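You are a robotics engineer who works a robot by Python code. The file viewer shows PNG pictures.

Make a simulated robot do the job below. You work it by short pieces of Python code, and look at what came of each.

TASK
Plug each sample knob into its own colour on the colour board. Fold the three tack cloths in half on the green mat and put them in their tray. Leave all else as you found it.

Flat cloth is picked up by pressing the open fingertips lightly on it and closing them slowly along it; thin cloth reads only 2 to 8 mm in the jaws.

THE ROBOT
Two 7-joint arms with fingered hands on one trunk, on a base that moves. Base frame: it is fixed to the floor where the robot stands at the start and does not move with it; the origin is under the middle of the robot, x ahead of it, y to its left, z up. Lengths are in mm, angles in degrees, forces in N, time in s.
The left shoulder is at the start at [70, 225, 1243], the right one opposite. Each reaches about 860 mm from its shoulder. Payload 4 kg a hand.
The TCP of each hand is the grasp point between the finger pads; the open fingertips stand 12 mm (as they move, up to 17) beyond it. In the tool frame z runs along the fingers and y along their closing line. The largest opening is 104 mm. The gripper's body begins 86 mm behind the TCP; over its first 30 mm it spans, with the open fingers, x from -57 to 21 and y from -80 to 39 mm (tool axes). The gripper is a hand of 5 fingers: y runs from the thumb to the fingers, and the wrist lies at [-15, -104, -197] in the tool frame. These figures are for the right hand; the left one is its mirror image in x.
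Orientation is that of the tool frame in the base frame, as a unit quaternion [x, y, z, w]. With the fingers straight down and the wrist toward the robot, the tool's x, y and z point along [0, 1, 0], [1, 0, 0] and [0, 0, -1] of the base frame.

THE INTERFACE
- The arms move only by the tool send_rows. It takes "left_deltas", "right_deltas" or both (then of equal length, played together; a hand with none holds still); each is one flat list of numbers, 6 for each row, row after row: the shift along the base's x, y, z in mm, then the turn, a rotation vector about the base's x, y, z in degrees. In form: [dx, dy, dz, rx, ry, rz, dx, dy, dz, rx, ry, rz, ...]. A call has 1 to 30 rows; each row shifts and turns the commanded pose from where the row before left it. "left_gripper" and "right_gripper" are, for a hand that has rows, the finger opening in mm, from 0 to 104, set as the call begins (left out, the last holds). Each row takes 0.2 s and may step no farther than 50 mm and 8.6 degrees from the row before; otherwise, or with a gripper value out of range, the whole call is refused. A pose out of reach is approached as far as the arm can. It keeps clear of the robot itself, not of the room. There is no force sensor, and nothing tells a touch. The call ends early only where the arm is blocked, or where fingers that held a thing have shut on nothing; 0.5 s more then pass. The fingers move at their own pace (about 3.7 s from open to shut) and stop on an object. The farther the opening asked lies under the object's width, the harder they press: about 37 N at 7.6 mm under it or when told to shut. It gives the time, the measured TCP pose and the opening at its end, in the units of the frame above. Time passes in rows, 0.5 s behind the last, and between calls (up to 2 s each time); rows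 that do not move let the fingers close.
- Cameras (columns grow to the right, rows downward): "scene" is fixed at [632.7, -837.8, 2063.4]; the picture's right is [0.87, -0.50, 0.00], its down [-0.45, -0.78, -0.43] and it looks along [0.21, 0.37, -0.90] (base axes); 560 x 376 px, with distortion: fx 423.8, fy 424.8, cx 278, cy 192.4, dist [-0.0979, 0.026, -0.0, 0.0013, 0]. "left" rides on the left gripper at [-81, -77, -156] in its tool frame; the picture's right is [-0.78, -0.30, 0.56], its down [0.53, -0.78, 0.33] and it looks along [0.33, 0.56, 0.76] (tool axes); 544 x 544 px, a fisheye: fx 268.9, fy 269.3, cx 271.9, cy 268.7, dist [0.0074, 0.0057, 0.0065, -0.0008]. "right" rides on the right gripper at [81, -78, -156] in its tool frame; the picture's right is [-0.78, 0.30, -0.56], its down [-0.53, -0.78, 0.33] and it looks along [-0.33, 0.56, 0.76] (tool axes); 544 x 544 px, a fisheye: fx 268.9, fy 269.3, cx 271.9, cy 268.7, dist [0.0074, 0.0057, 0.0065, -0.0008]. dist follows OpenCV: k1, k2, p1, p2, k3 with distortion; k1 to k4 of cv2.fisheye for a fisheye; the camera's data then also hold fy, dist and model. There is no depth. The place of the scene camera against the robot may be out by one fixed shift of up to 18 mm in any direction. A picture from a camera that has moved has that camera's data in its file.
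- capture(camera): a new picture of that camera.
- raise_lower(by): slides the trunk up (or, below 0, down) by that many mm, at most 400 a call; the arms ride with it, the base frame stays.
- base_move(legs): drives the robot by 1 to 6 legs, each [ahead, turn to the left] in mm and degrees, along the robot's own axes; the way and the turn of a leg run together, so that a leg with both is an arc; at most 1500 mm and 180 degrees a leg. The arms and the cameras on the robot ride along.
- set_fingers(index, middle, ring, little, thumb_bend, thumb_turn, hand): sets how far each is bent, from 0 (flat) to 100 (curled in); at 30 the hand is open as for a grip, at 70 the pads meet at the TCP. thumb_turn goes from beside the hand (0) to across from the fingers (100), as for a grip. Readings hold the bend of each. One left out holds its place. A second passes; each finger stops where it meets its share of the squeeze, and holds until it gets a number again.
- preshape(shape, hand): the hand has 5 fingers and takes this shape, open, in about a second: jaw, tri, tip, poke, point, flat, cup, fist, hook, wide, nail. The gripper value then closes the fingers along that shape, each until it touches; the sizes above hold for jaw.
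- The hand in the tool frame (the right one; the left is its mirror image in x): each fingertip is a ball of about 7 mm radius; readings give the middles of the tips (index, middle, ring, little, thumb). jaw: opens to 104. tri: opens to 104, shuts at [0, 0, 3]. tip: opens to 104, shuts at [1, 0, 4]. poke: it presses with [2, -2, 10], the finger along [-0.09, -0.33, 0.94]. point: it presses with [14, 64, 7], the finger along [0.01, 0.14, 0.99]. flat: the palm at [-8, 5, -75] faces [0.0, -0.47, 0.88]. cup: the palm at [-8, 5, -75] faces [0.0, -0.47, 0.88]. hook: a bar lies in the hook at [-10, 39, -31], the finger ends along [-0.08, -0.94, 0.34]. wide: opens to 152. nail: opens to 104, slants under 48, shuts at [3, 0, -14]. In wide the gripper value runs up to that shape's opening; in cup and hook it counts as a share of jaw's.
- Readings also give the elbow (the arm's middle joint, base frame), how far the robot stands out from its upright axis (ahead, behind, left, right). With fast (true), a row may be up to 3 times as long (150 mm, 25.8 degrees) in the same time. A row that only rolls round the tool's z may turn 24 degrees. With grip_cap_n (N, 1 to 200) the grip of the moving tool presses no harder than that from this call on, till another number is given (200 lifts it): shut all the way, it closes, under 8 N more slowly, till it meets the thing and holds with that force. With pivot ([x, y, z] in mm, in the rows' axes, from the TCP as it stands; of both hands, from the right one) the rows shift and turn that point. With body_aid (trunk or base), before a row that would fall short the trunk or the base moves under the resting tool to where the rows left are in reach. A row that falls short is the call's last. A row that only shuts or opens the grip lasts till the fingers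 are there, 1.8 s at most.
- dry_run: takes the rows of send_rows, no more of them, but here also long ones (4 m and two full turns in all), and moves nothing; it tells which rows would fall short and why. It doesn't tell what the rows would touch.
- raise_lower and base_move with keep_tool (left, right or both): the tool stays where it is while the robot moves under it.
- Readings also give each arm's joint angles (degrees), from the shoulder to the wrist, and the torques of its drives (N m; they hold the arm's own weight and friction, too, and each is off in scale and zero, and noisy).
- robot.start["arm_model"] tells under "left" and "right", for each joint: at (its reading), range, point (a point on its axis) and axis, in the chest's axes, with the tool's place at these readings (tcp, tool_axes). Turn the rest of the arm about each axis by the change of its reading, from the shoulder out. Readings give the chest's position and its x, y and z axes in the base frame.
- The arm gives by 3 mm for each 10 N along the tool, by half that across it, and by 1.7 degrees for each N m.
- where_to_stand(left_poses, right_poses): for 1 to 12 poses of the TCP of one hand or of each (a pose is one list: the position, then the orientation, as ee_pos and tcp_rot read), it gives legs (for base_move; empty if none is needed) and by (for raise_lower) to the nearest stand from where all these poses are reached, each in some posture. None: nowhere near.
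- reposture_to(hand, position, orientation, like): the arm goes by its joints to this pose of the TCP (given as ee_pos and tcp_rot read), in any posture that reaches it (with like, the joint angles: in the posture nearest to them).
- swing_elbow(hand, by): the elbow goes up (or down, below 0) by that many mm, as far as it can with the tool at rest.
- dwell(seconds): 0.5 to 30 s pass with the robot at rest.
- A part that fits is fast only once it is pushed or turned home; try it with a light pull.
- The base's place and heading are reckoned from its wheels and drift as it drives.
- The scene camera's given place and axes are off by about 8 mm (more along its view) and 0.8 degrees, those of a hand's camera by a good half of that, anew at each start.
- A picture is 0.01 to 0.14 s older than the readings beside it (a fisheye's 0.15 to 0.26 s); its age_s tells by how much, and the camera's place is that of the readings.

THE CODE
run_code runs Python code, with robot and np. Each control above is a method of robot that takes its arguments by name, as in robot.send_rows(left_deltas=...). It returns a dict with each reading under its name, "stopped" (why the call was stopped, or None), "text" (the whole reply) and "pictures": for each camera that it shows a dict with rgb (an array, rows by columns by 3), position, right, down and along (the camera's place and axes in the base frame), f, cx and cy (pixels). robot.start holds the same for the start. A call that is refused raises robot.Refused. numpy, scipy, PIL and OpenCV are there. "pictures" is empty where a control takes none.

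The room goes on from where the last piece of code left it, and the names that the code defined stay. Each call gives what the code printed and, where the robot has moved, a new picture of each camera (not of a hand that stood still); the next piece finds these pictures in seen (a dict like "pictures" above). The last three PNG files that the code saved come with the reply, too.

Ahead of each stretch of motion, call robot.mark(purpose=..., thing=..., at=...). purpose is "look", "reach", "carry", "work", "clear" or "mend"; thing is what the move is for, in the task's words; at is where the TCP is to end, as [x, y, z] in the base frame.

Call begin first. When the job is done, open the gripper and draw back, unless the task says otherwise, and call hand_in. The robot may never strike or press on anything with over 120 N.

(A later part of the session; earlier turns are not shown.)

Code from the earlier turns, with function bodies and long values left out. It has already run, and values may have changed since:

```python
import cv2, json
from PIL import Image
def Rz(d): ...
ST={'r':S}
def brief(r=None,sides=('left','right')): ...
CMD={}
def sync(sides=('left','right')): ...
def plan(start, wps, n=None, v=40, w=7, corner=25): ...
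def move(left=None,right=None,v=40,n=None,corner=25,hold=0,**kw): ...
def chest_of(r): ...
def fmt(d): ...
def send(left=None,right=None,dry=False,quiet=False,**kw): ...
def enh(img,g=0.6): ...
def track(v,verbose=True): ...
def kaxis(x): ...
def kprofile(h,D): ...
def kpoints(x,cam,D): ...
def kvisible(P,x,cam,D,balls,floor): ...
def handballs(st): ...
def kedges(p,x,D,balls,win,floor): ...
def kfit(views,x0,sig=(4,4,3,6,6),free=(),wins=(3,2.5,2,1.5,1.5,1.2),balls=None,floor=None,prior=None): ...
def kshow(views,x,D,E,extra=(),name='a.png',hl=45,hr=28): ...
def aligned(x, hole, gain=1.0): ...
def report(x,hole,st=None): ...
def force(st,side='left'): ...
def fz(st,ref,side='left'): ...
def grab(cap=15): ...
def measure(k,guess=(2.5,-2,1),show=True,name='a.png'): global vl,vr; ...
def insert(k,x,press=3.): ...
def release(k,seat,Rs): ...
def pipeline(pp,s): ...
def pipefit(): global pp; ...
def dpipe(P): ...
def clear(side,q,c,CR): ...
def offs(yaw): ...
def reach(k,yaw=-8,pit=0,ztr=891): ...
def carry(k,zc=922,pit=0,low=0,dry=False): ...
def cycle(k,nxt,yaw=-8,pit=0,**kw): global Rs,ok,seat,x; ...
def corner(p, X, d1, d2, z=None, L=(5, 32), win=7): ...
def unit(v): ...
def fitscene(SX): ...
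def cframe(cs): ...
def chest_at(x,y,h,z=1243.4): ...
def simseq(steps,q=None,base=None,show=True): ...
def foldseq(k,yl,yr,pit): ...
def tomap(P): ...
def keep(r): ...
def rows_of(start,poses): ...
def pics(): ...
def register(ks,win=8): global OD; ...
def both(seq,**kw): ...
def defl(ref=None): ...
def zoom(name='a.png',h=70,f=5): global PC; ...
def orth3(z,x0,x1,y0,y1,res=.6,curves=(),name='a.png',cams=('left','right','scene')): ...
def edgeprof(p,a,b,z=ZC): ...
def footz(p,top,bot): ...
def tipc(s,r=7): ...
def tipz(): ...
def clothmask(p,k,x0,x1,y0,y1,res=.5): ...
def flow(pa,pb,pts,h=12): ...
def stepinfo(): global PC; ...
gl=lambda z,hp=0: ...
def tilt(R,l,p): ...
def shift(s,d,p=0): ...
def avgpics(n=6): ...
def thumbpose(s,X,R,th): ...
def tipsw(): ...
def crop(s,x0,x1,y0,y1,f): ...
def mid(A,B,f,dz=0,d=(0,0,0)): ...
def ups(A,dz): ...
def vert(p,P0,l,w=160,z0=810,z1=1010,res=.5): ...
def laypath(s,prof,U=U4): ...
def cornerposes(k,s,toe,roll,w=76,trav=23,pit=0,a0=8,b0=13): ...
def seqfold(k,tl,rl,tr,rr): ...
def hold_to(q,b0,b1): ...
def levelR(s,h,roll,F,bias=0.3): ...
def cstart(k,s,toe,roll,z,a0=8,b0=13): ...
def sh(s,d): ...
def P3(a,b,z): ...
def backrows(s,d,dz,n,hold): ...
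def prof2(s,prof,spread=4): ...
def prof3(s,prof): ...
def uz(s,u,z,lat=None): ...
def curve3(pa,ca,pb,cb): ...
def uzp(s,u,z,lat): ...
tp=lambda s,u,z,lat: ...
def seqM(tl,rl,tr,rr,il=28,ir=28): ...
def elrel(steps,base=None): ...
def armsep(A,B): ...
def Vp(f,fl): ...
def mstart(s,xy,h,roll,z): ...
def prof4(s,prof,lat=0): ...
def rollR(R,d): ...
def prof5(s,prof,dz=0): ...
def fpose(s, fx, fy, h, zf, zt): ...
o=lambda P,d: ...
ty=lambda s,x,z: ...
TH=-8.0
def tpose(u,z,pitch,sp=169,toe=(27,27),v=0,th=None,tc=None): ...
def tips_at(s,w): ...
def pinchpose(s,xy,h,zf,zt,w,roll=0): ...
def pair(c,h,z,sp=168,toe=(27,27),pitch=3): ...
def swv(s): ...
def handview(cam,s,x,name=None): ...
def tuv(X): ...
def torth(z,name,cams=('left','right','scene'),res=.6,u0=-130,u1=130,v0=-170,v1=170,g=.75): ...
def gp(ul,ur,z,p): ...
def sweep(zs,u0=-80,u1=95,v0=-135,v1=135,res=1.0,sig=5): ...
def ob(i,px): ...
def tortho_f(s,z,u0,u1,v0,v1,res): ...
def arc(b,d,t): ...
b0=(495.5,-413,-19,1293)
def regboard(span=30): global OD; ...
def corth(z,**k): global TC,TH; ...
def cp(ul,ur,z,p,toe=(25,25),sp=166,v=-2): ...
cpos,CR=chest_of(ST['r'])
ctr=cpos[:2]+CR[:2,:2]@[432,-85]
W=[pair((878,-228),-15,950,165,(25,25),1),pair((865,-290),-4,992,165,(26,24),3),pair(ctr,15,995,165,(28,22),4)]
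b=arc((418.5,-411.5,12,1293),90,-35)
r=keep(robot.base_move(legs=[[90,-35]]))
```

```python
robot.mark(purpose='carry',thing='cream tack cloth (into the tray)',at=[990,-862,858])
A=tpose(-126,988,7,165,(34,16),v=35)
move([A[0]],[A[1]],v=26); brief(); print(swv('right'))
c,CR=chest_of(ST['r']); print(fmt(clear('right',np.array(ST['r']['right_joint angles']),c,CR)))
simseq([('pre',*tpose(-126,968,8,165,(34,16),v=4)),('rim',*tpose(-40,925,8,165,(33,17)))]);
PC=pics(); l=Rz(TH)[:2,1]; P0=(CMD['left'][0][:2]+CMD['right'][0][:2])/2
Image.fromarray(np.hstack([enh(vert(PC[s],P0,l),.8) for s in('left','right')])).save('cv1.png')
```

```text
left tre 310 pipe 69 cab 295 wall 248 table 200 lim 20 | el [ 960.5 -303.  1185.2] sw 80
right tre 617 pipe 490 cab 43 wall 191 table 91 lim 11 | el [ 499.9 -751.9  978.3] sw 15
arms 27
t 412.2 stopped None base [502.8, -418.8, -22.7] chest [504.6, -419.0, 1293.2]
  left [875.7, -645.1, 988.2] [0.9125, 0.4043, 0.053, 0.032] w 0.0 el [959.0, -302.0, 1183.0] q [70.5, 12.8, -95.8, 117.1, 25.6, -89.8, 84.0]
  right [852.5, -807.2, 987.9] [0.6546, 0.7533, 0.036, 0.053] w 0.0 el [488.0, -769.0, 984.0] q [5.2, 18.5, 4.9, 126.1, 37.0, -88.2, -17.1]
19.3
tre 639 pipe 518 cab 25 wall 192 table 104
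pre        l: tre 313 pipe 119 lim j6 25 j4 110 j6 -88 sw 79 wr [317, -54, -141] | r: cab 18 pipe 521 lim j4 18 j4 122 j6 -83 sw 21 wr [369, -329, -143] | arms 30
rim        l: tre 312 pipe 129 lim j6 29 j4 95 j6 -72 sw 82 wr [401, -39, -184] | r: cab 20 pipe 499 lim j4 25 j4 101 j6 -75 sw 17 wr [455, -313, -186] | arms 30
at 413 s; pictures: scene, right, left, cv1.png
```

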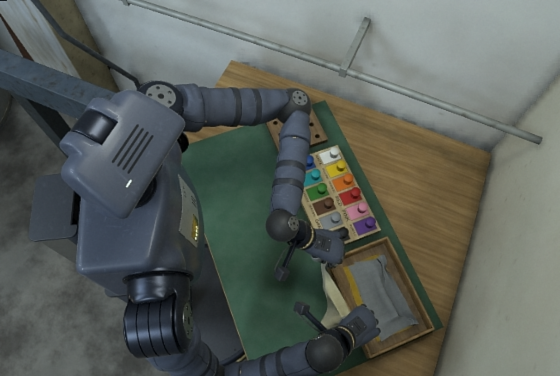

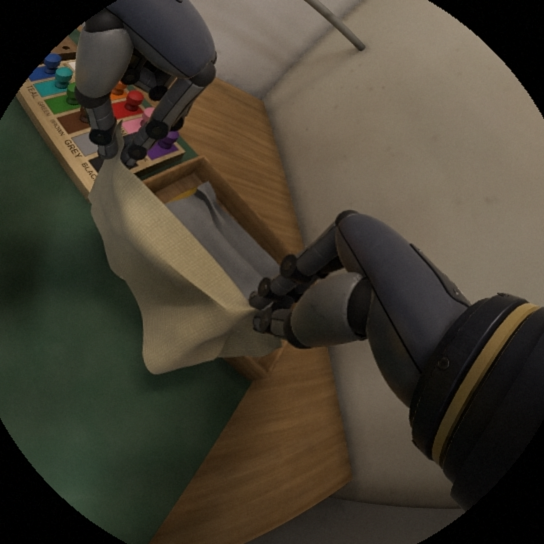

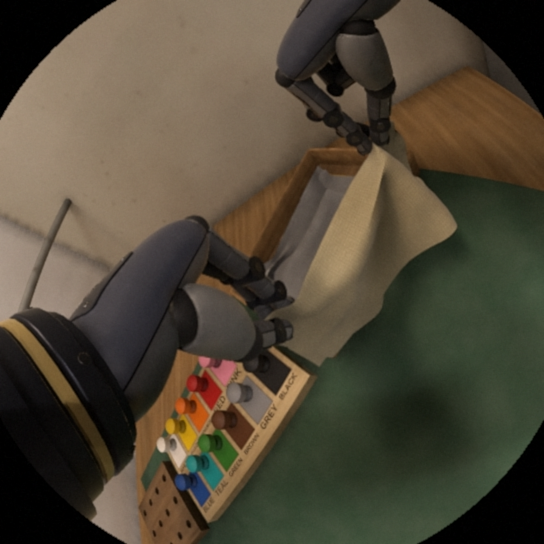

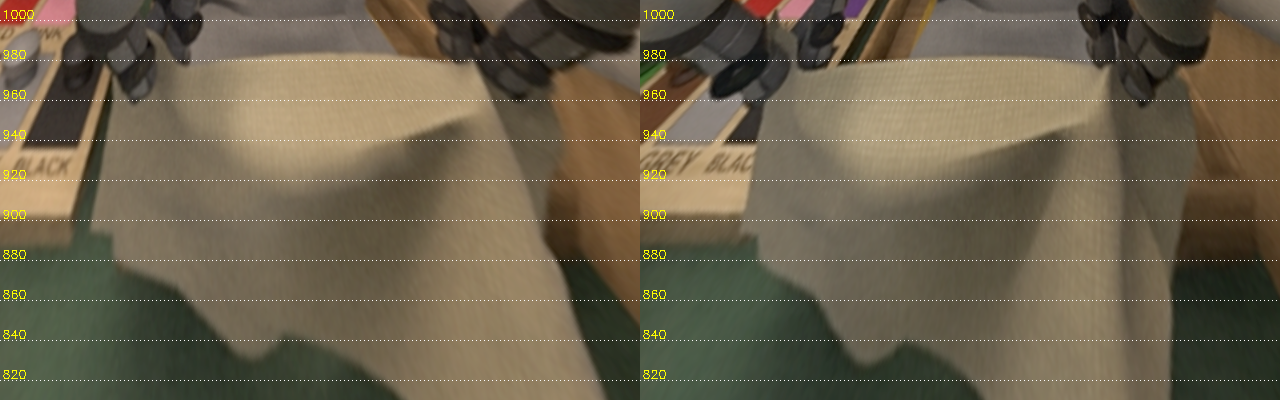

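```python
r=keep(robot.swing_elbow(hand='right',by=-25)); print(r['stopped'],swv('right'),r['right_elbow'])
W=[tpose(-126,965,7,166,(33,17),v=3),tpose(-88,945,7,166,(32,18),v=0),tpose(-48,922,7,167,(31,19),v=0),tpose(-16,904,7,167,(30,20),v=0)]
move([w[0] for w in W],[w[1] for w in W],v=20,corner=12,hold=2); brief(); print(swv('right'))
PC=avgpics(3); Image.fromarray(np.hstack([cv2.resize(enh(PC[s]['rgb'],.7),None,fx=1.7,fy=1.7,interpolation=cv2.INTER_CUBIC) for s in('left','right')])).save('tr6.png')
torth(835,'to9.png');
```

```text
None 8.6 [514.0, -727.0, 972.0]
left tre 311 pipe 121 cab 275 wall 203 table 115 lim 26 | el [ 946.  -316.9 1159.5] sw 82
right tre 621 pipe 489 cab 57 wall 90 table 93 lim 19 | el [ 576.  -750.1  990.8] sw 8
arms 30
t 417.1 stopped None base [502.8, -418.8, -22.7] chest [504.9, -418.0, 1293.9]
  left [979.7, -692.8, 904.2] [0.898, 0.4355, 0.052, 0.035] w 0.0 el [946.0, -317.0, 1160.0] q [66.5, 9.6, -98.0, 88.8, 22.4, -68.7, 79.2]
  right [957.3, -857.5, 904.9] [0.6275, 0.7762, 0.032, 0.053] w 0.0 el [566.0, -767.0, 995.0] q [18.1, 12.8, 2.3, 92.8, 35.7, -74.1, -35.8]
12.7
at 417 s; pictures: scene, right, left, tr6.png, to9.png
```

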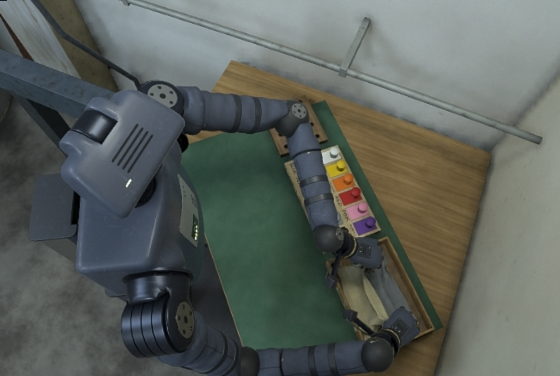

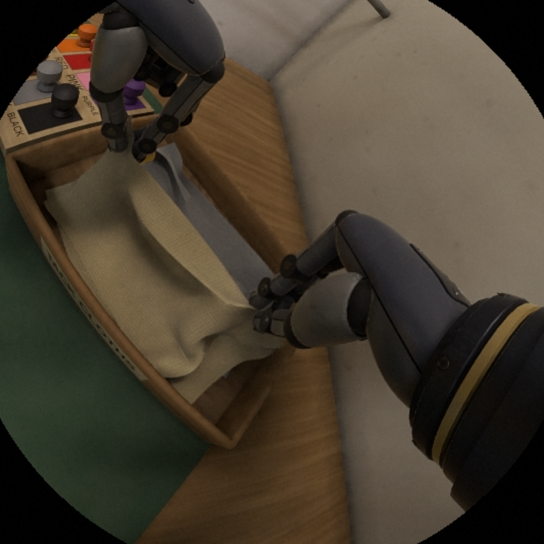

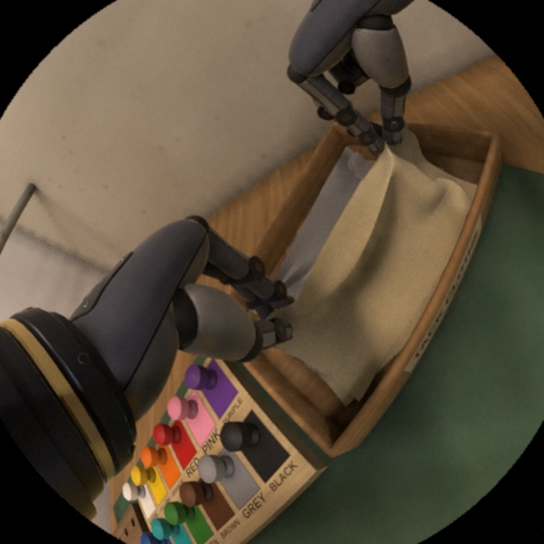

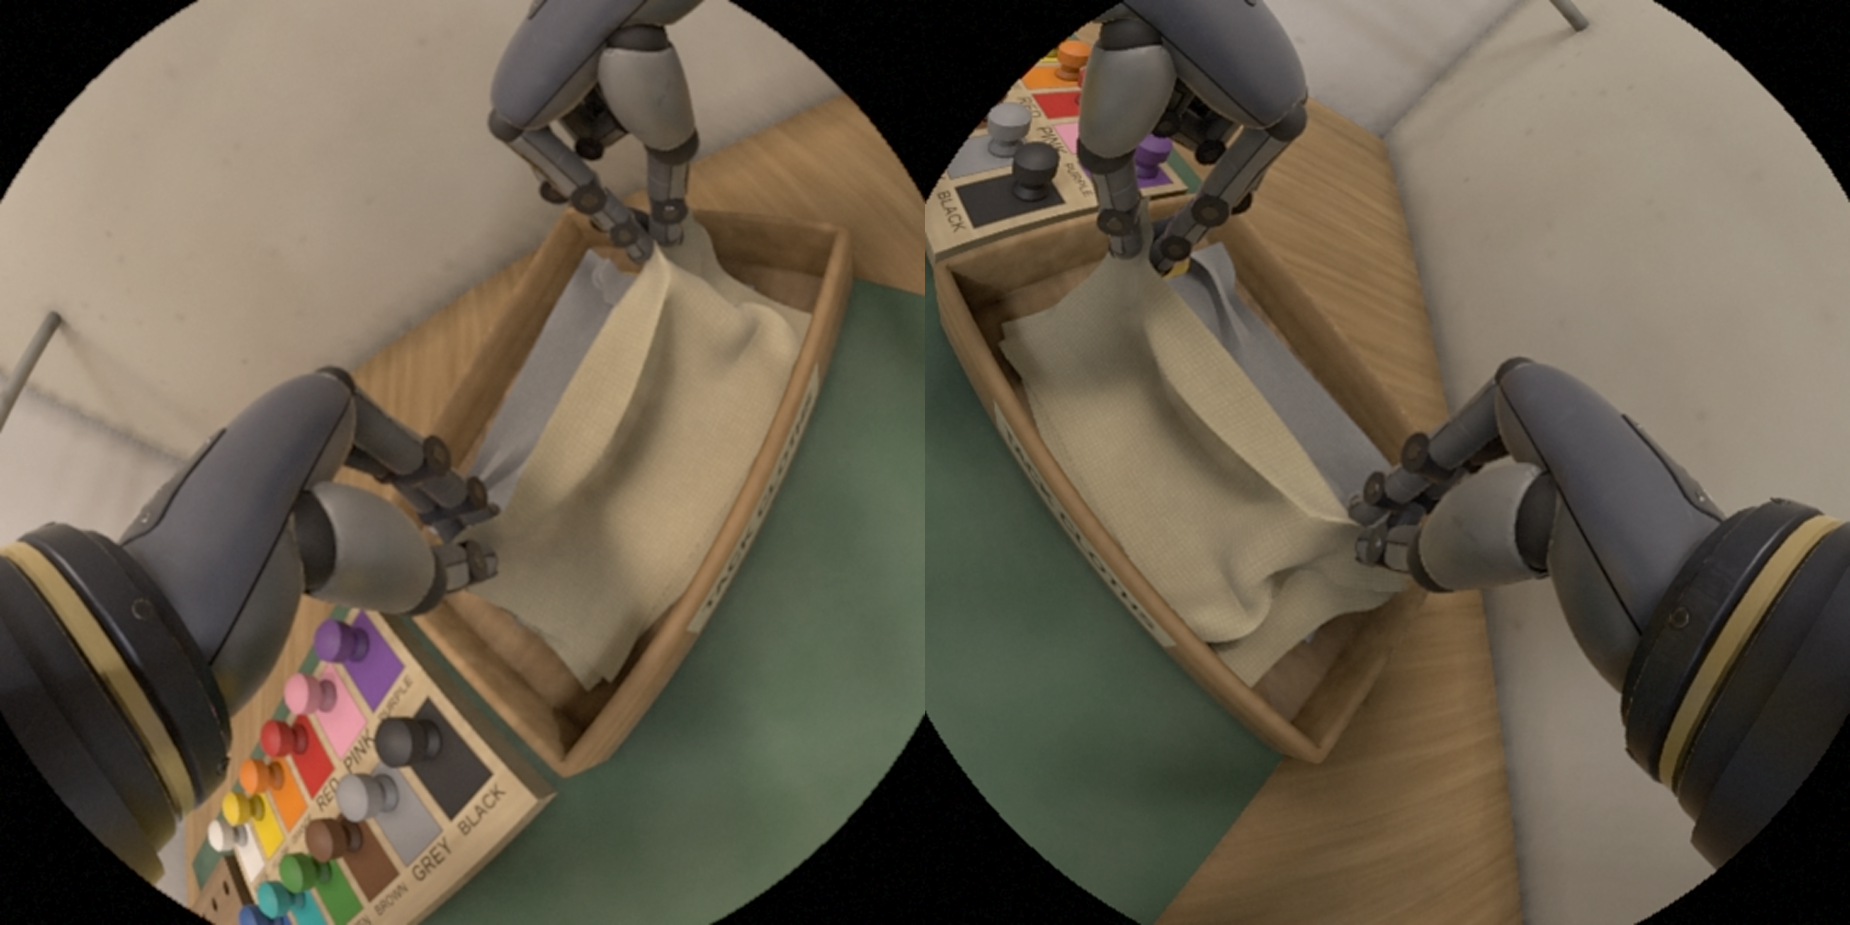

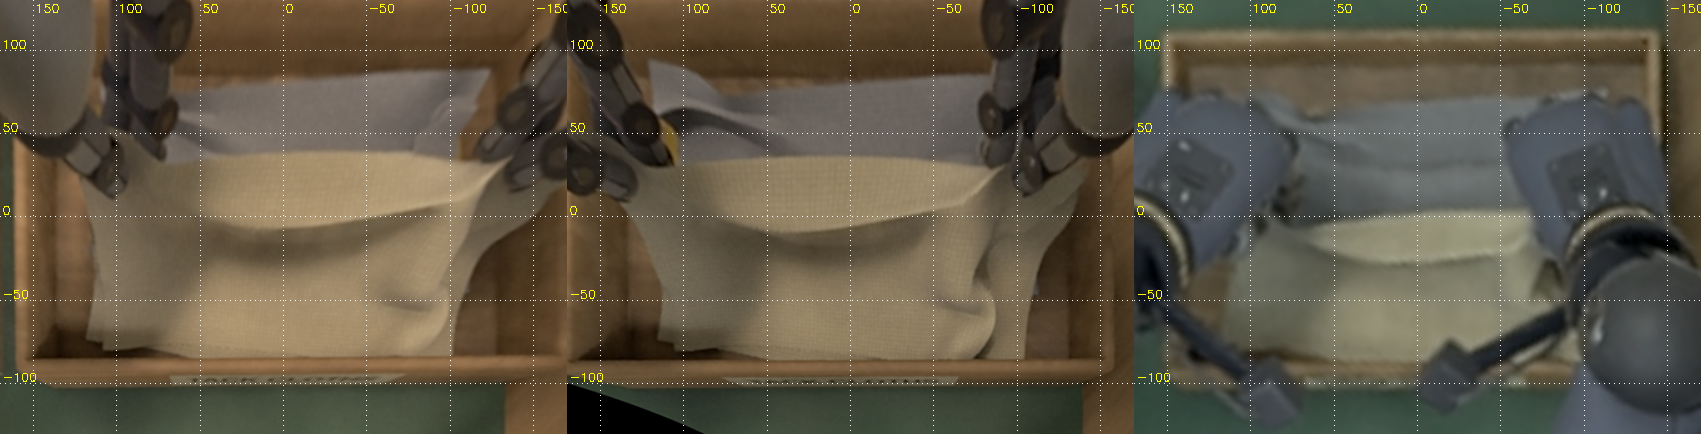

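```python
PC=avgpics(10); ims=[]
for cam,c in(('left',(745,310)),('right',(1280-925,600))):
    x,y=int(c[0]/1.7),int(c[1]/1.7); a=PC[cam]['f32'][y-65:y+65,x-70:x+70]; a=np.clip((a/a.max())**.9*255,0,255).astype(np.uint8); ims.append(cv2.resize(a,None,fx=6,fy=6,interpolation=cv2.INTER_CUBIC))
Image.fromarray(np.hstack(ims)).save('cz1.png')
```

```text
at 417 s; pictures: cz1.png
```

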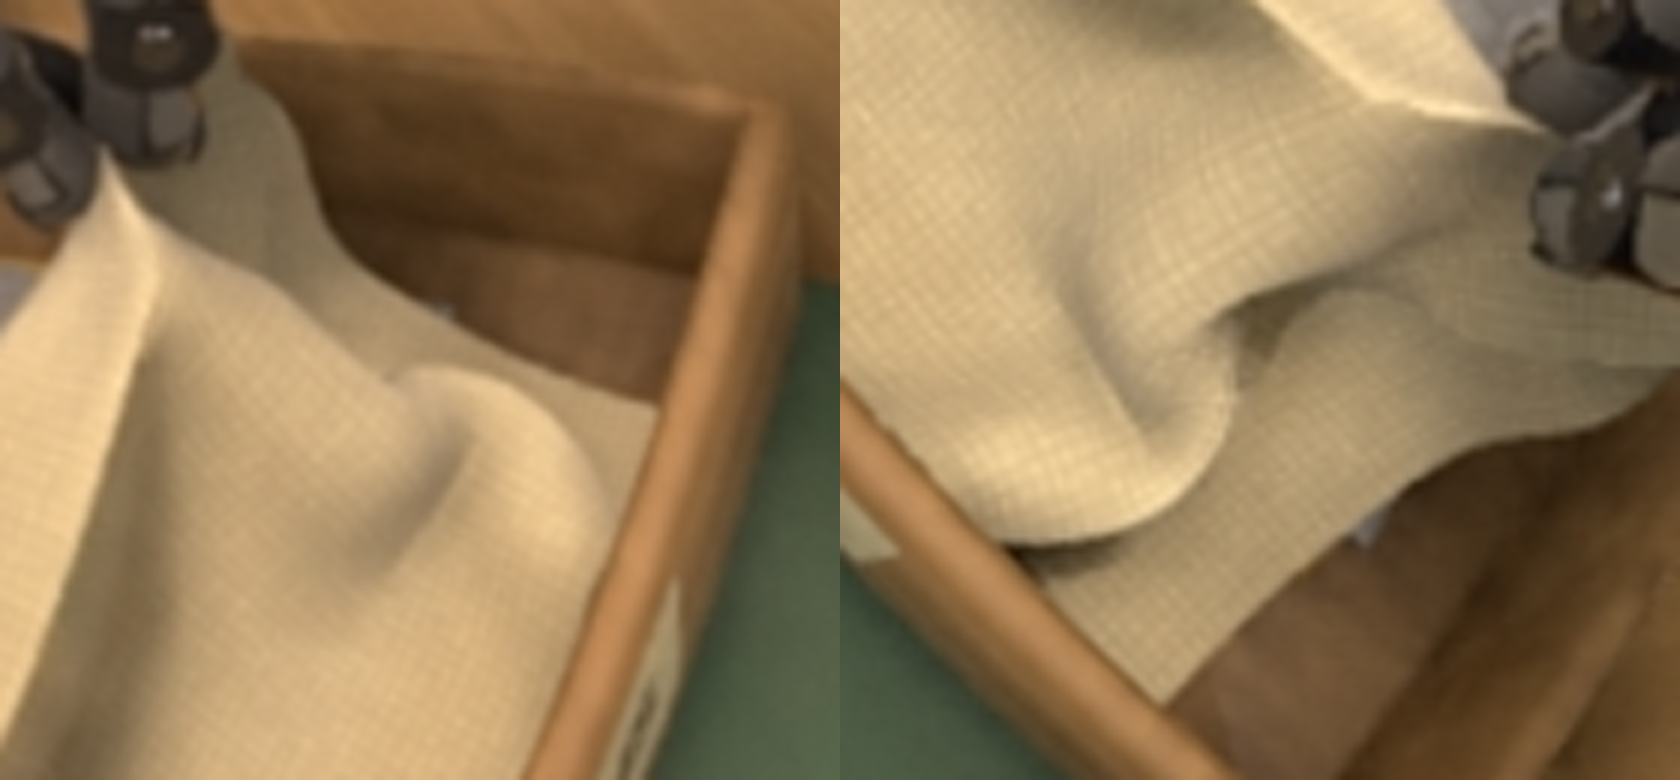

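```python
A=tpose(20,897,8,168,(29,21),v=0)
move([A[0]],[A[1]],n=4,hold=2,quiet=True); brief()
def look2(name,f=1.7,g=.7,n=4):
    global PC
    PC=avgpics(n); Image.fromarray(np.hstack([cv2.resize(enh(PC[s]['rgb'],g),None,fx=f,fy=f,interpolation=cv2.INTER_CUBIC) for s in('left','right')])).save(name)
look2('tr7.png'); torth(835,'to10.png',cams=('left','right'),res=.42);
```

```text
t 418.5 stopped None base [502.8, -418.8, -22.7] chest [505.0, -417.8, 1293.3]
  left [1015.4, -697.5, 897.3] [0.8936, 0.4434, 0.058, 0.039] w 0.0 el [946.0, -321.0, 1163.0] q [67.2, 9.0, -98.1, 82.1, 23.3, -63.9, 77.4]
  right [993.0, -862.4, 897.8] [0.6205, 0.7811, 0.035, 0.06] w 0.0 el [595.0, -770.0, 1005.0] q [23.5, 11.8, 0.4, 84.0, 35.7, -70.3, -38.6]
at 419 s; pictures: scene, right, left, tr7.png, to10.png
```

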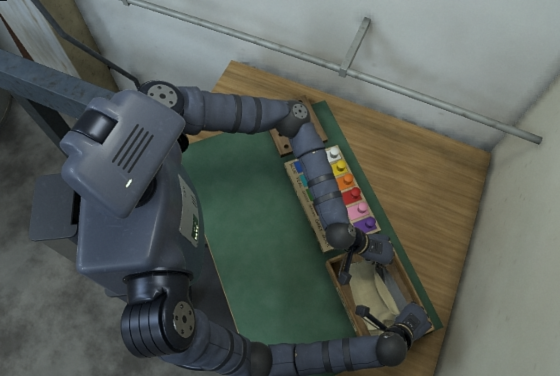

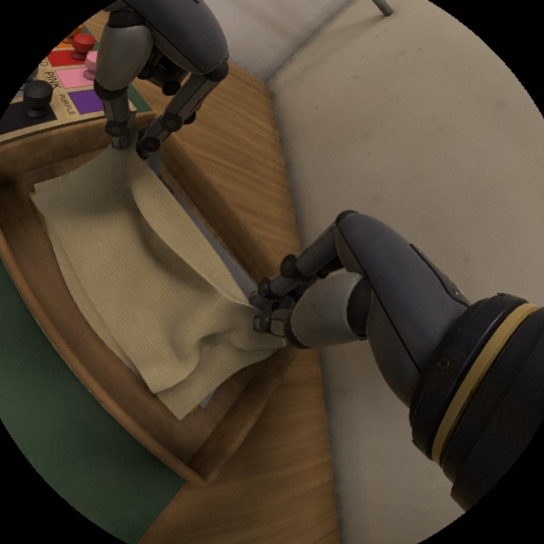

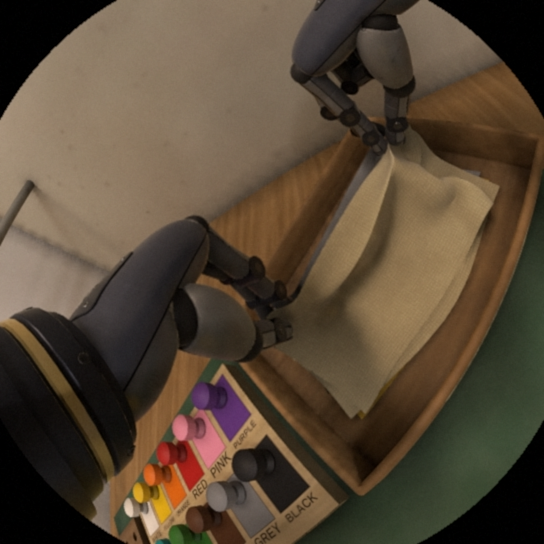

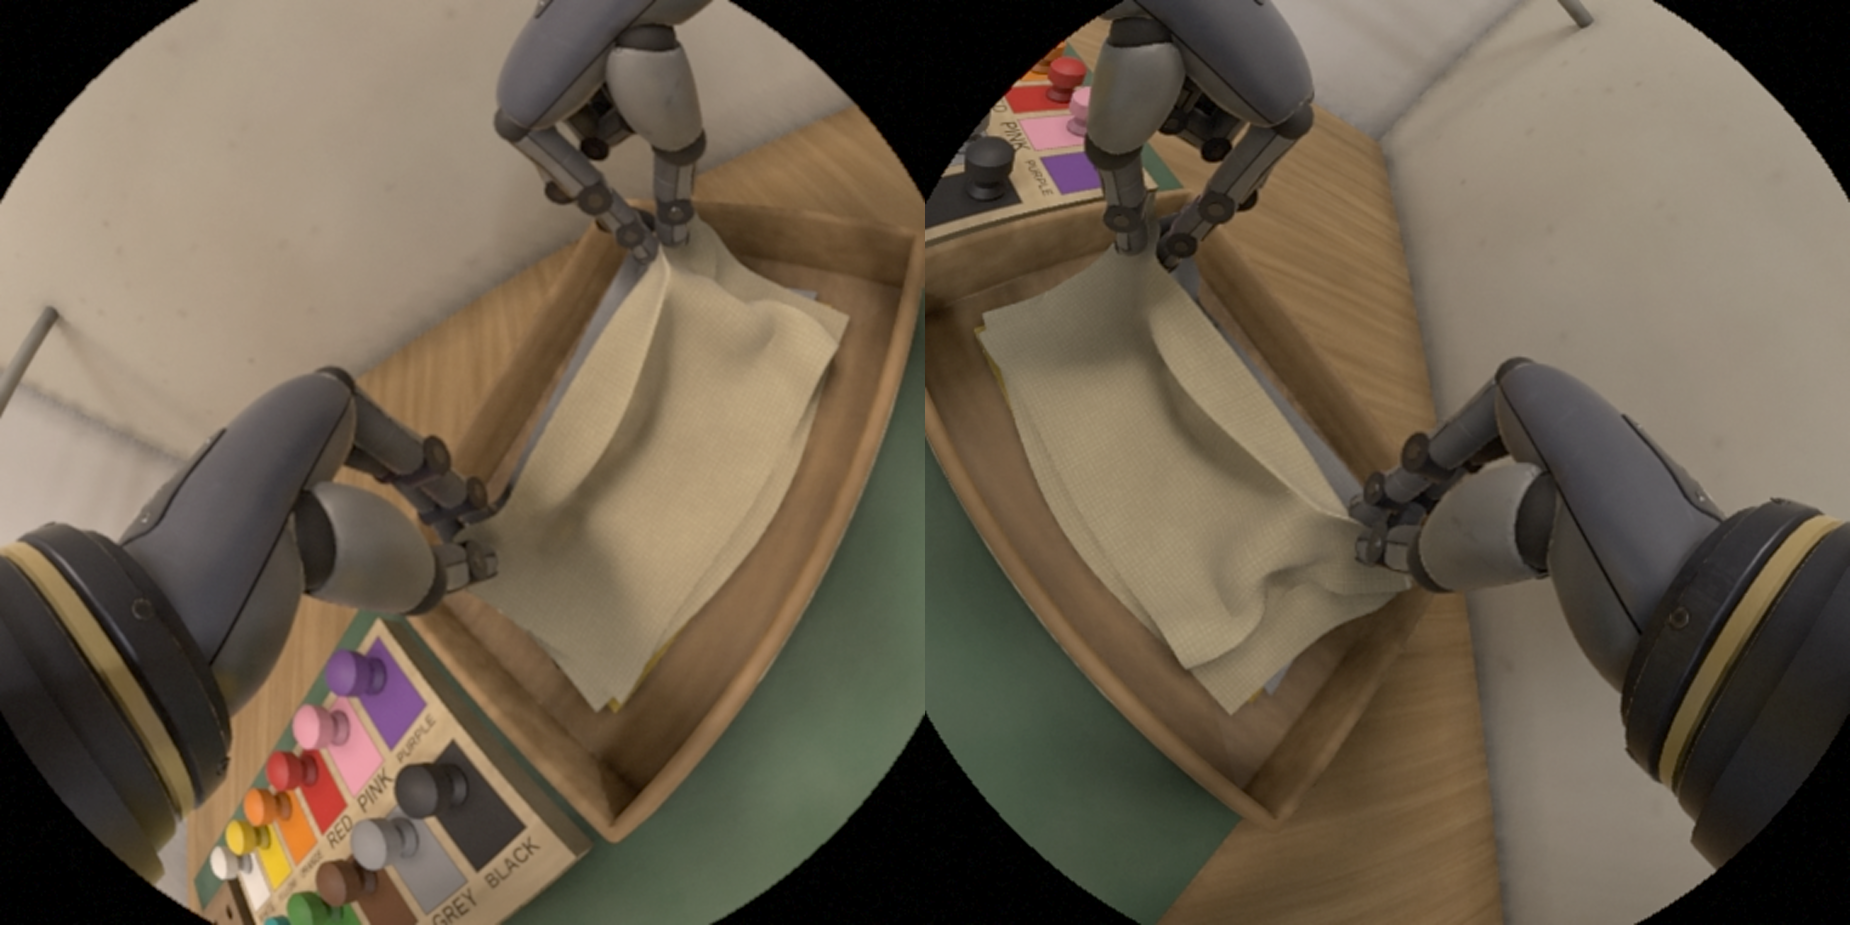

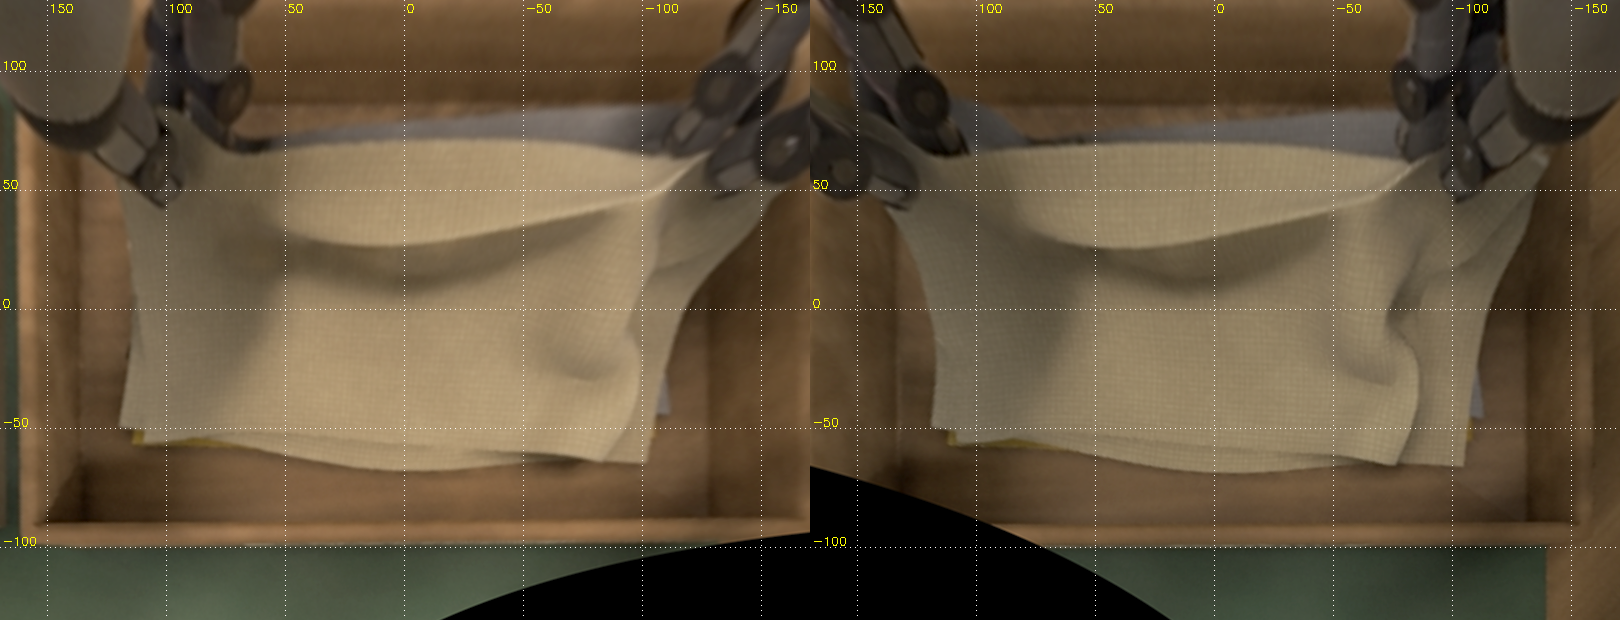

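```python
W=[tpose(33,876,8,168,(28,23),v=-1),tpose(43,856,8,168,(27,25),v=-2)]
move([w[0] for w in W],[w[1] for w in W],v=16,corner=10,hold=2,quiet=True); brief()
look2('tr8.png'); torth(838,'to11.png',cams=('left','right'),res=.42);
```

```text
t 419.8 stopped None base [502.8, -418.8, -22.7] chest [504.7, -417.9, 1293.2]
  left [1037.3, -702.6, 856.6] [0.8849, 0.4605, 0.057, 0.04] w 0.0 el [932.0, -333.0, 1143.0] q [63.5, 6.1, -98.4, 71.5, 20.7, -58.0, 77.9]
  right [1015.6, -867.5, 856.5] [0.5927, 0.8024, 0.035, 0.061] w 0.0 el [610.0, -784.0, 1018.0] q [27.5, 13.4, -4.4, 70.5, 41.9, -62.2, -46.2]
at 420 s; pictures: scene, right, left, tr8.png, to11.png
```

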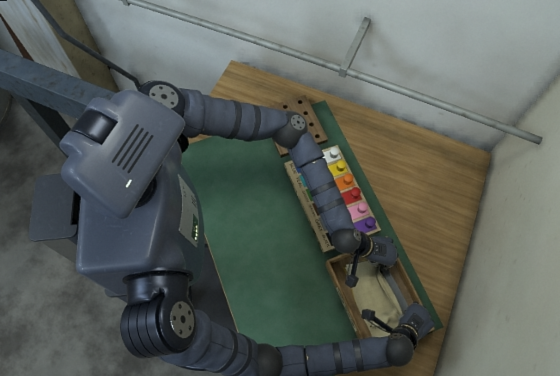

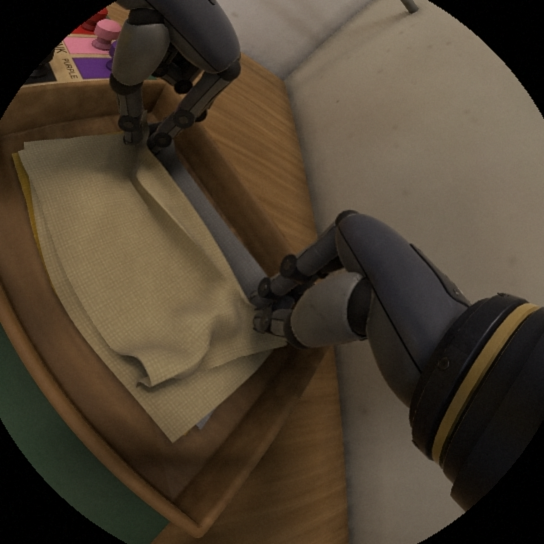

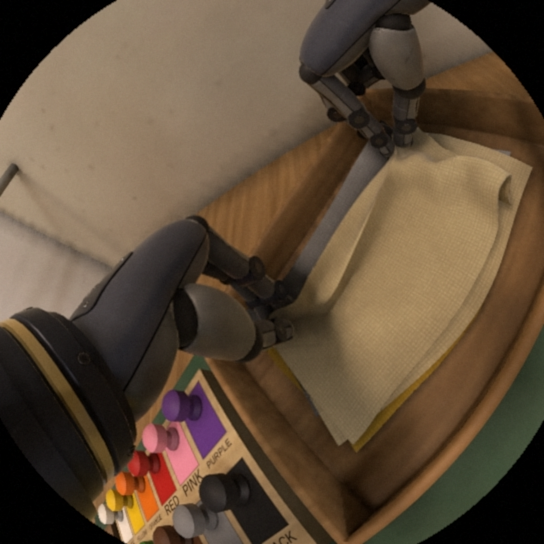

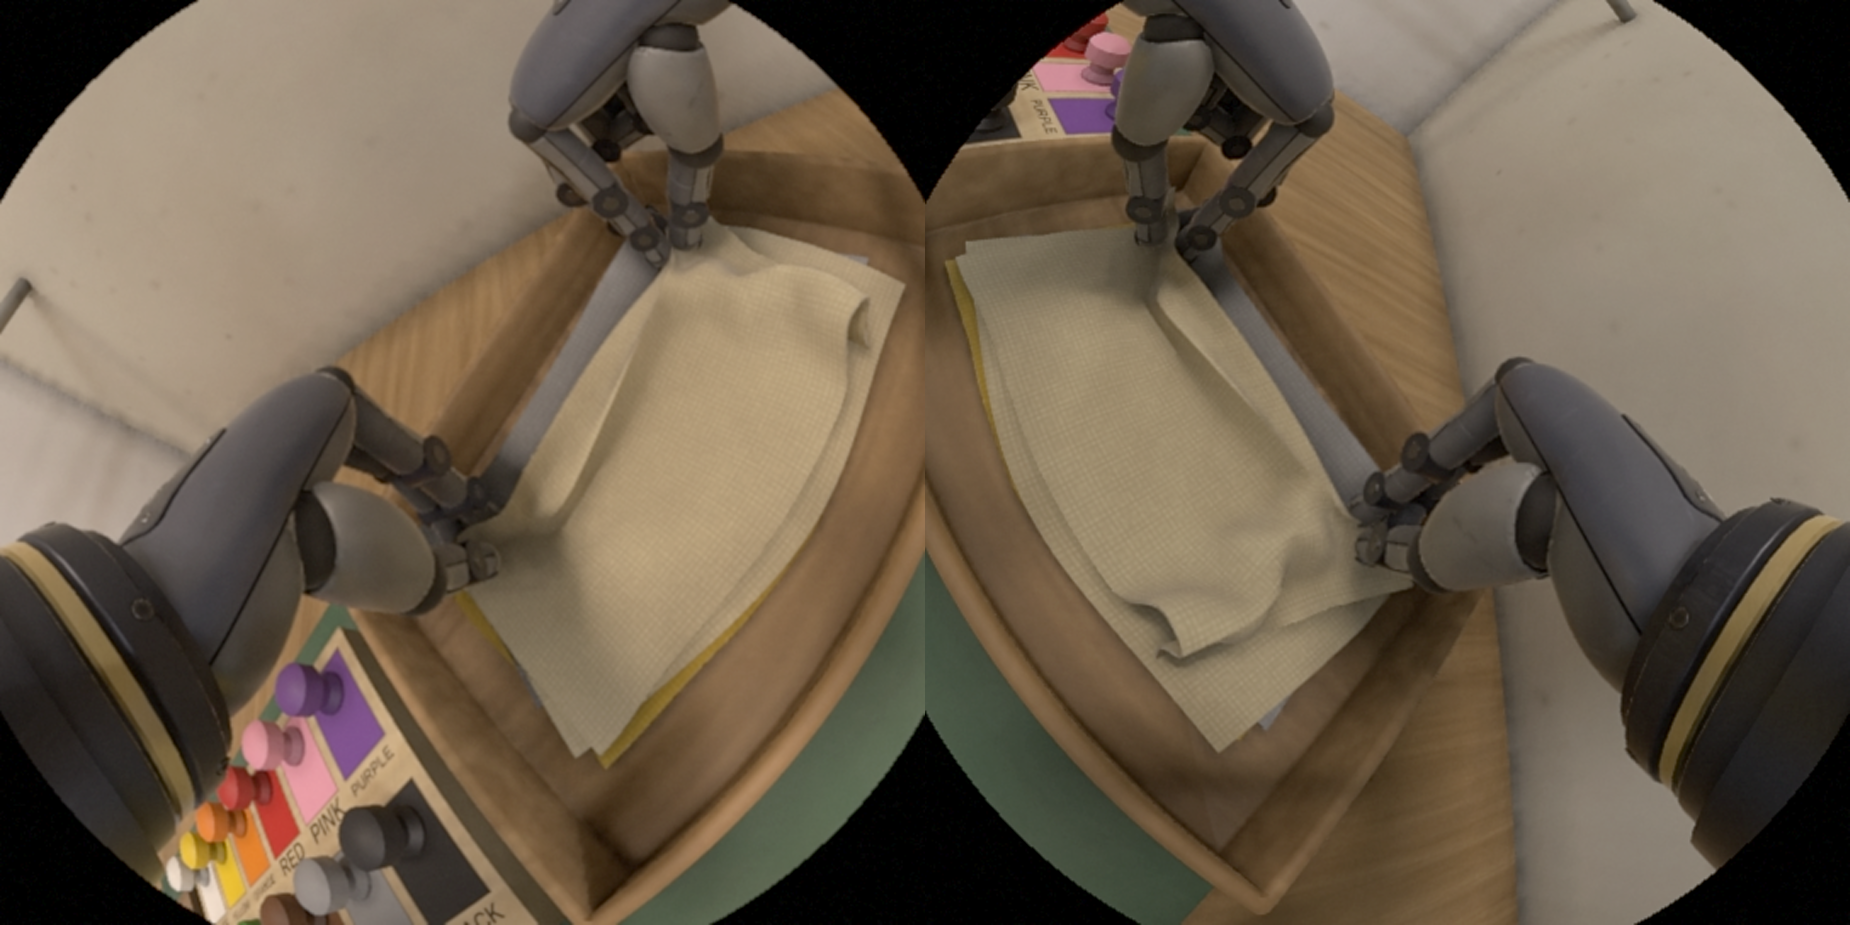

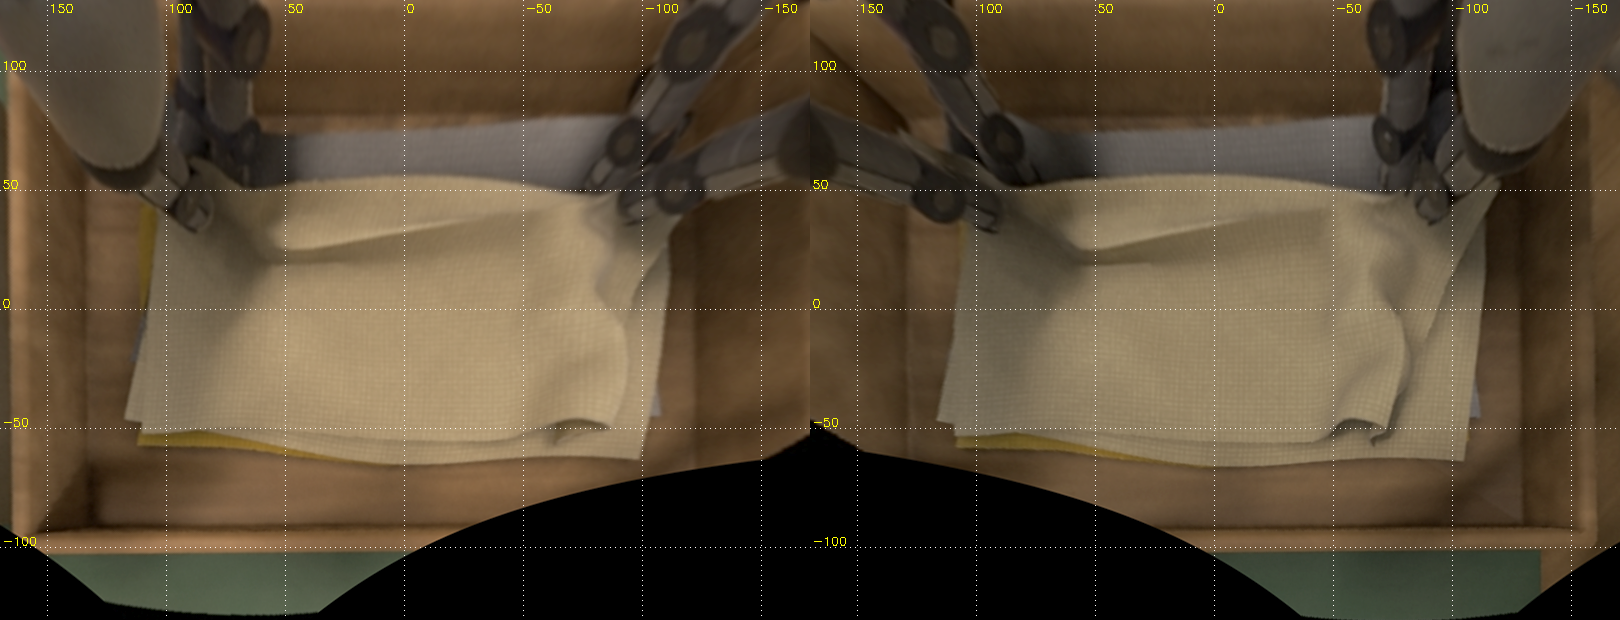

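```python
W=[tpose(43,857,8,168,(27,25),v=-2),tpose(46,868,8,168,(27,25),v=-2),tpose(36,892,7,168,(27,24),v=-2),tpose(5,905,7,168,(28,22),v=0)]
robot.mark(purpose='clear',thing='cream tack cloth',at=W[-1][1][0].tolist())
pl_=[W[0][0]]*3+plan(W[0][0],[w[0] for w in W[1:]],6,corner=10); pr_=[W[0][1]]*3+plan(W[0][1],[w[1] for w in W[1:]],6,corner=10)
send(pl_+[pl_[-1]],pr_+[pr_[-1]],lg=36,rg=36); brief(); print(swv('right'))
look2('tr9.png',n=10); torth(838,'to12.png',cams=('left','right'),res=.42);
```

```text
left tre 310 pipe 134 cab 356 wall 161 table 69 lim 29 | el [ 946.6 -319.3 1162.2] sw 82
right tre 640 pipe 460 cab 48 wall 49 table 68 lim 36 | el [ 578.7 -787.5 1006.7] sw 17
arms 31
t 422.2 stopped None base [502.8, -418.8, -22.7] chest [505.2, -418.0, 1293.9]
  left [1000.9, -694.4, 905.1] [0.8898, 0.4525, 0.048, 0.035] w 37.4 el [946.0, -318.0, 1162.0] q [66.8, 9.5, -96.9, 85.4, 23.5, -67.3, 78.6]
  right [977.9, -861.4, 905.3] [0.6125, 0.7881, 0.031, 0.053] w 37.8 el [578.0, -789.0, 1008.0] q [22.3, 16.2, -2.8, 87.3, 39.4, -71.3, -35.4]
17.7
at 422 s; pictures: scene, right, left, tr9.png, to12.png
```

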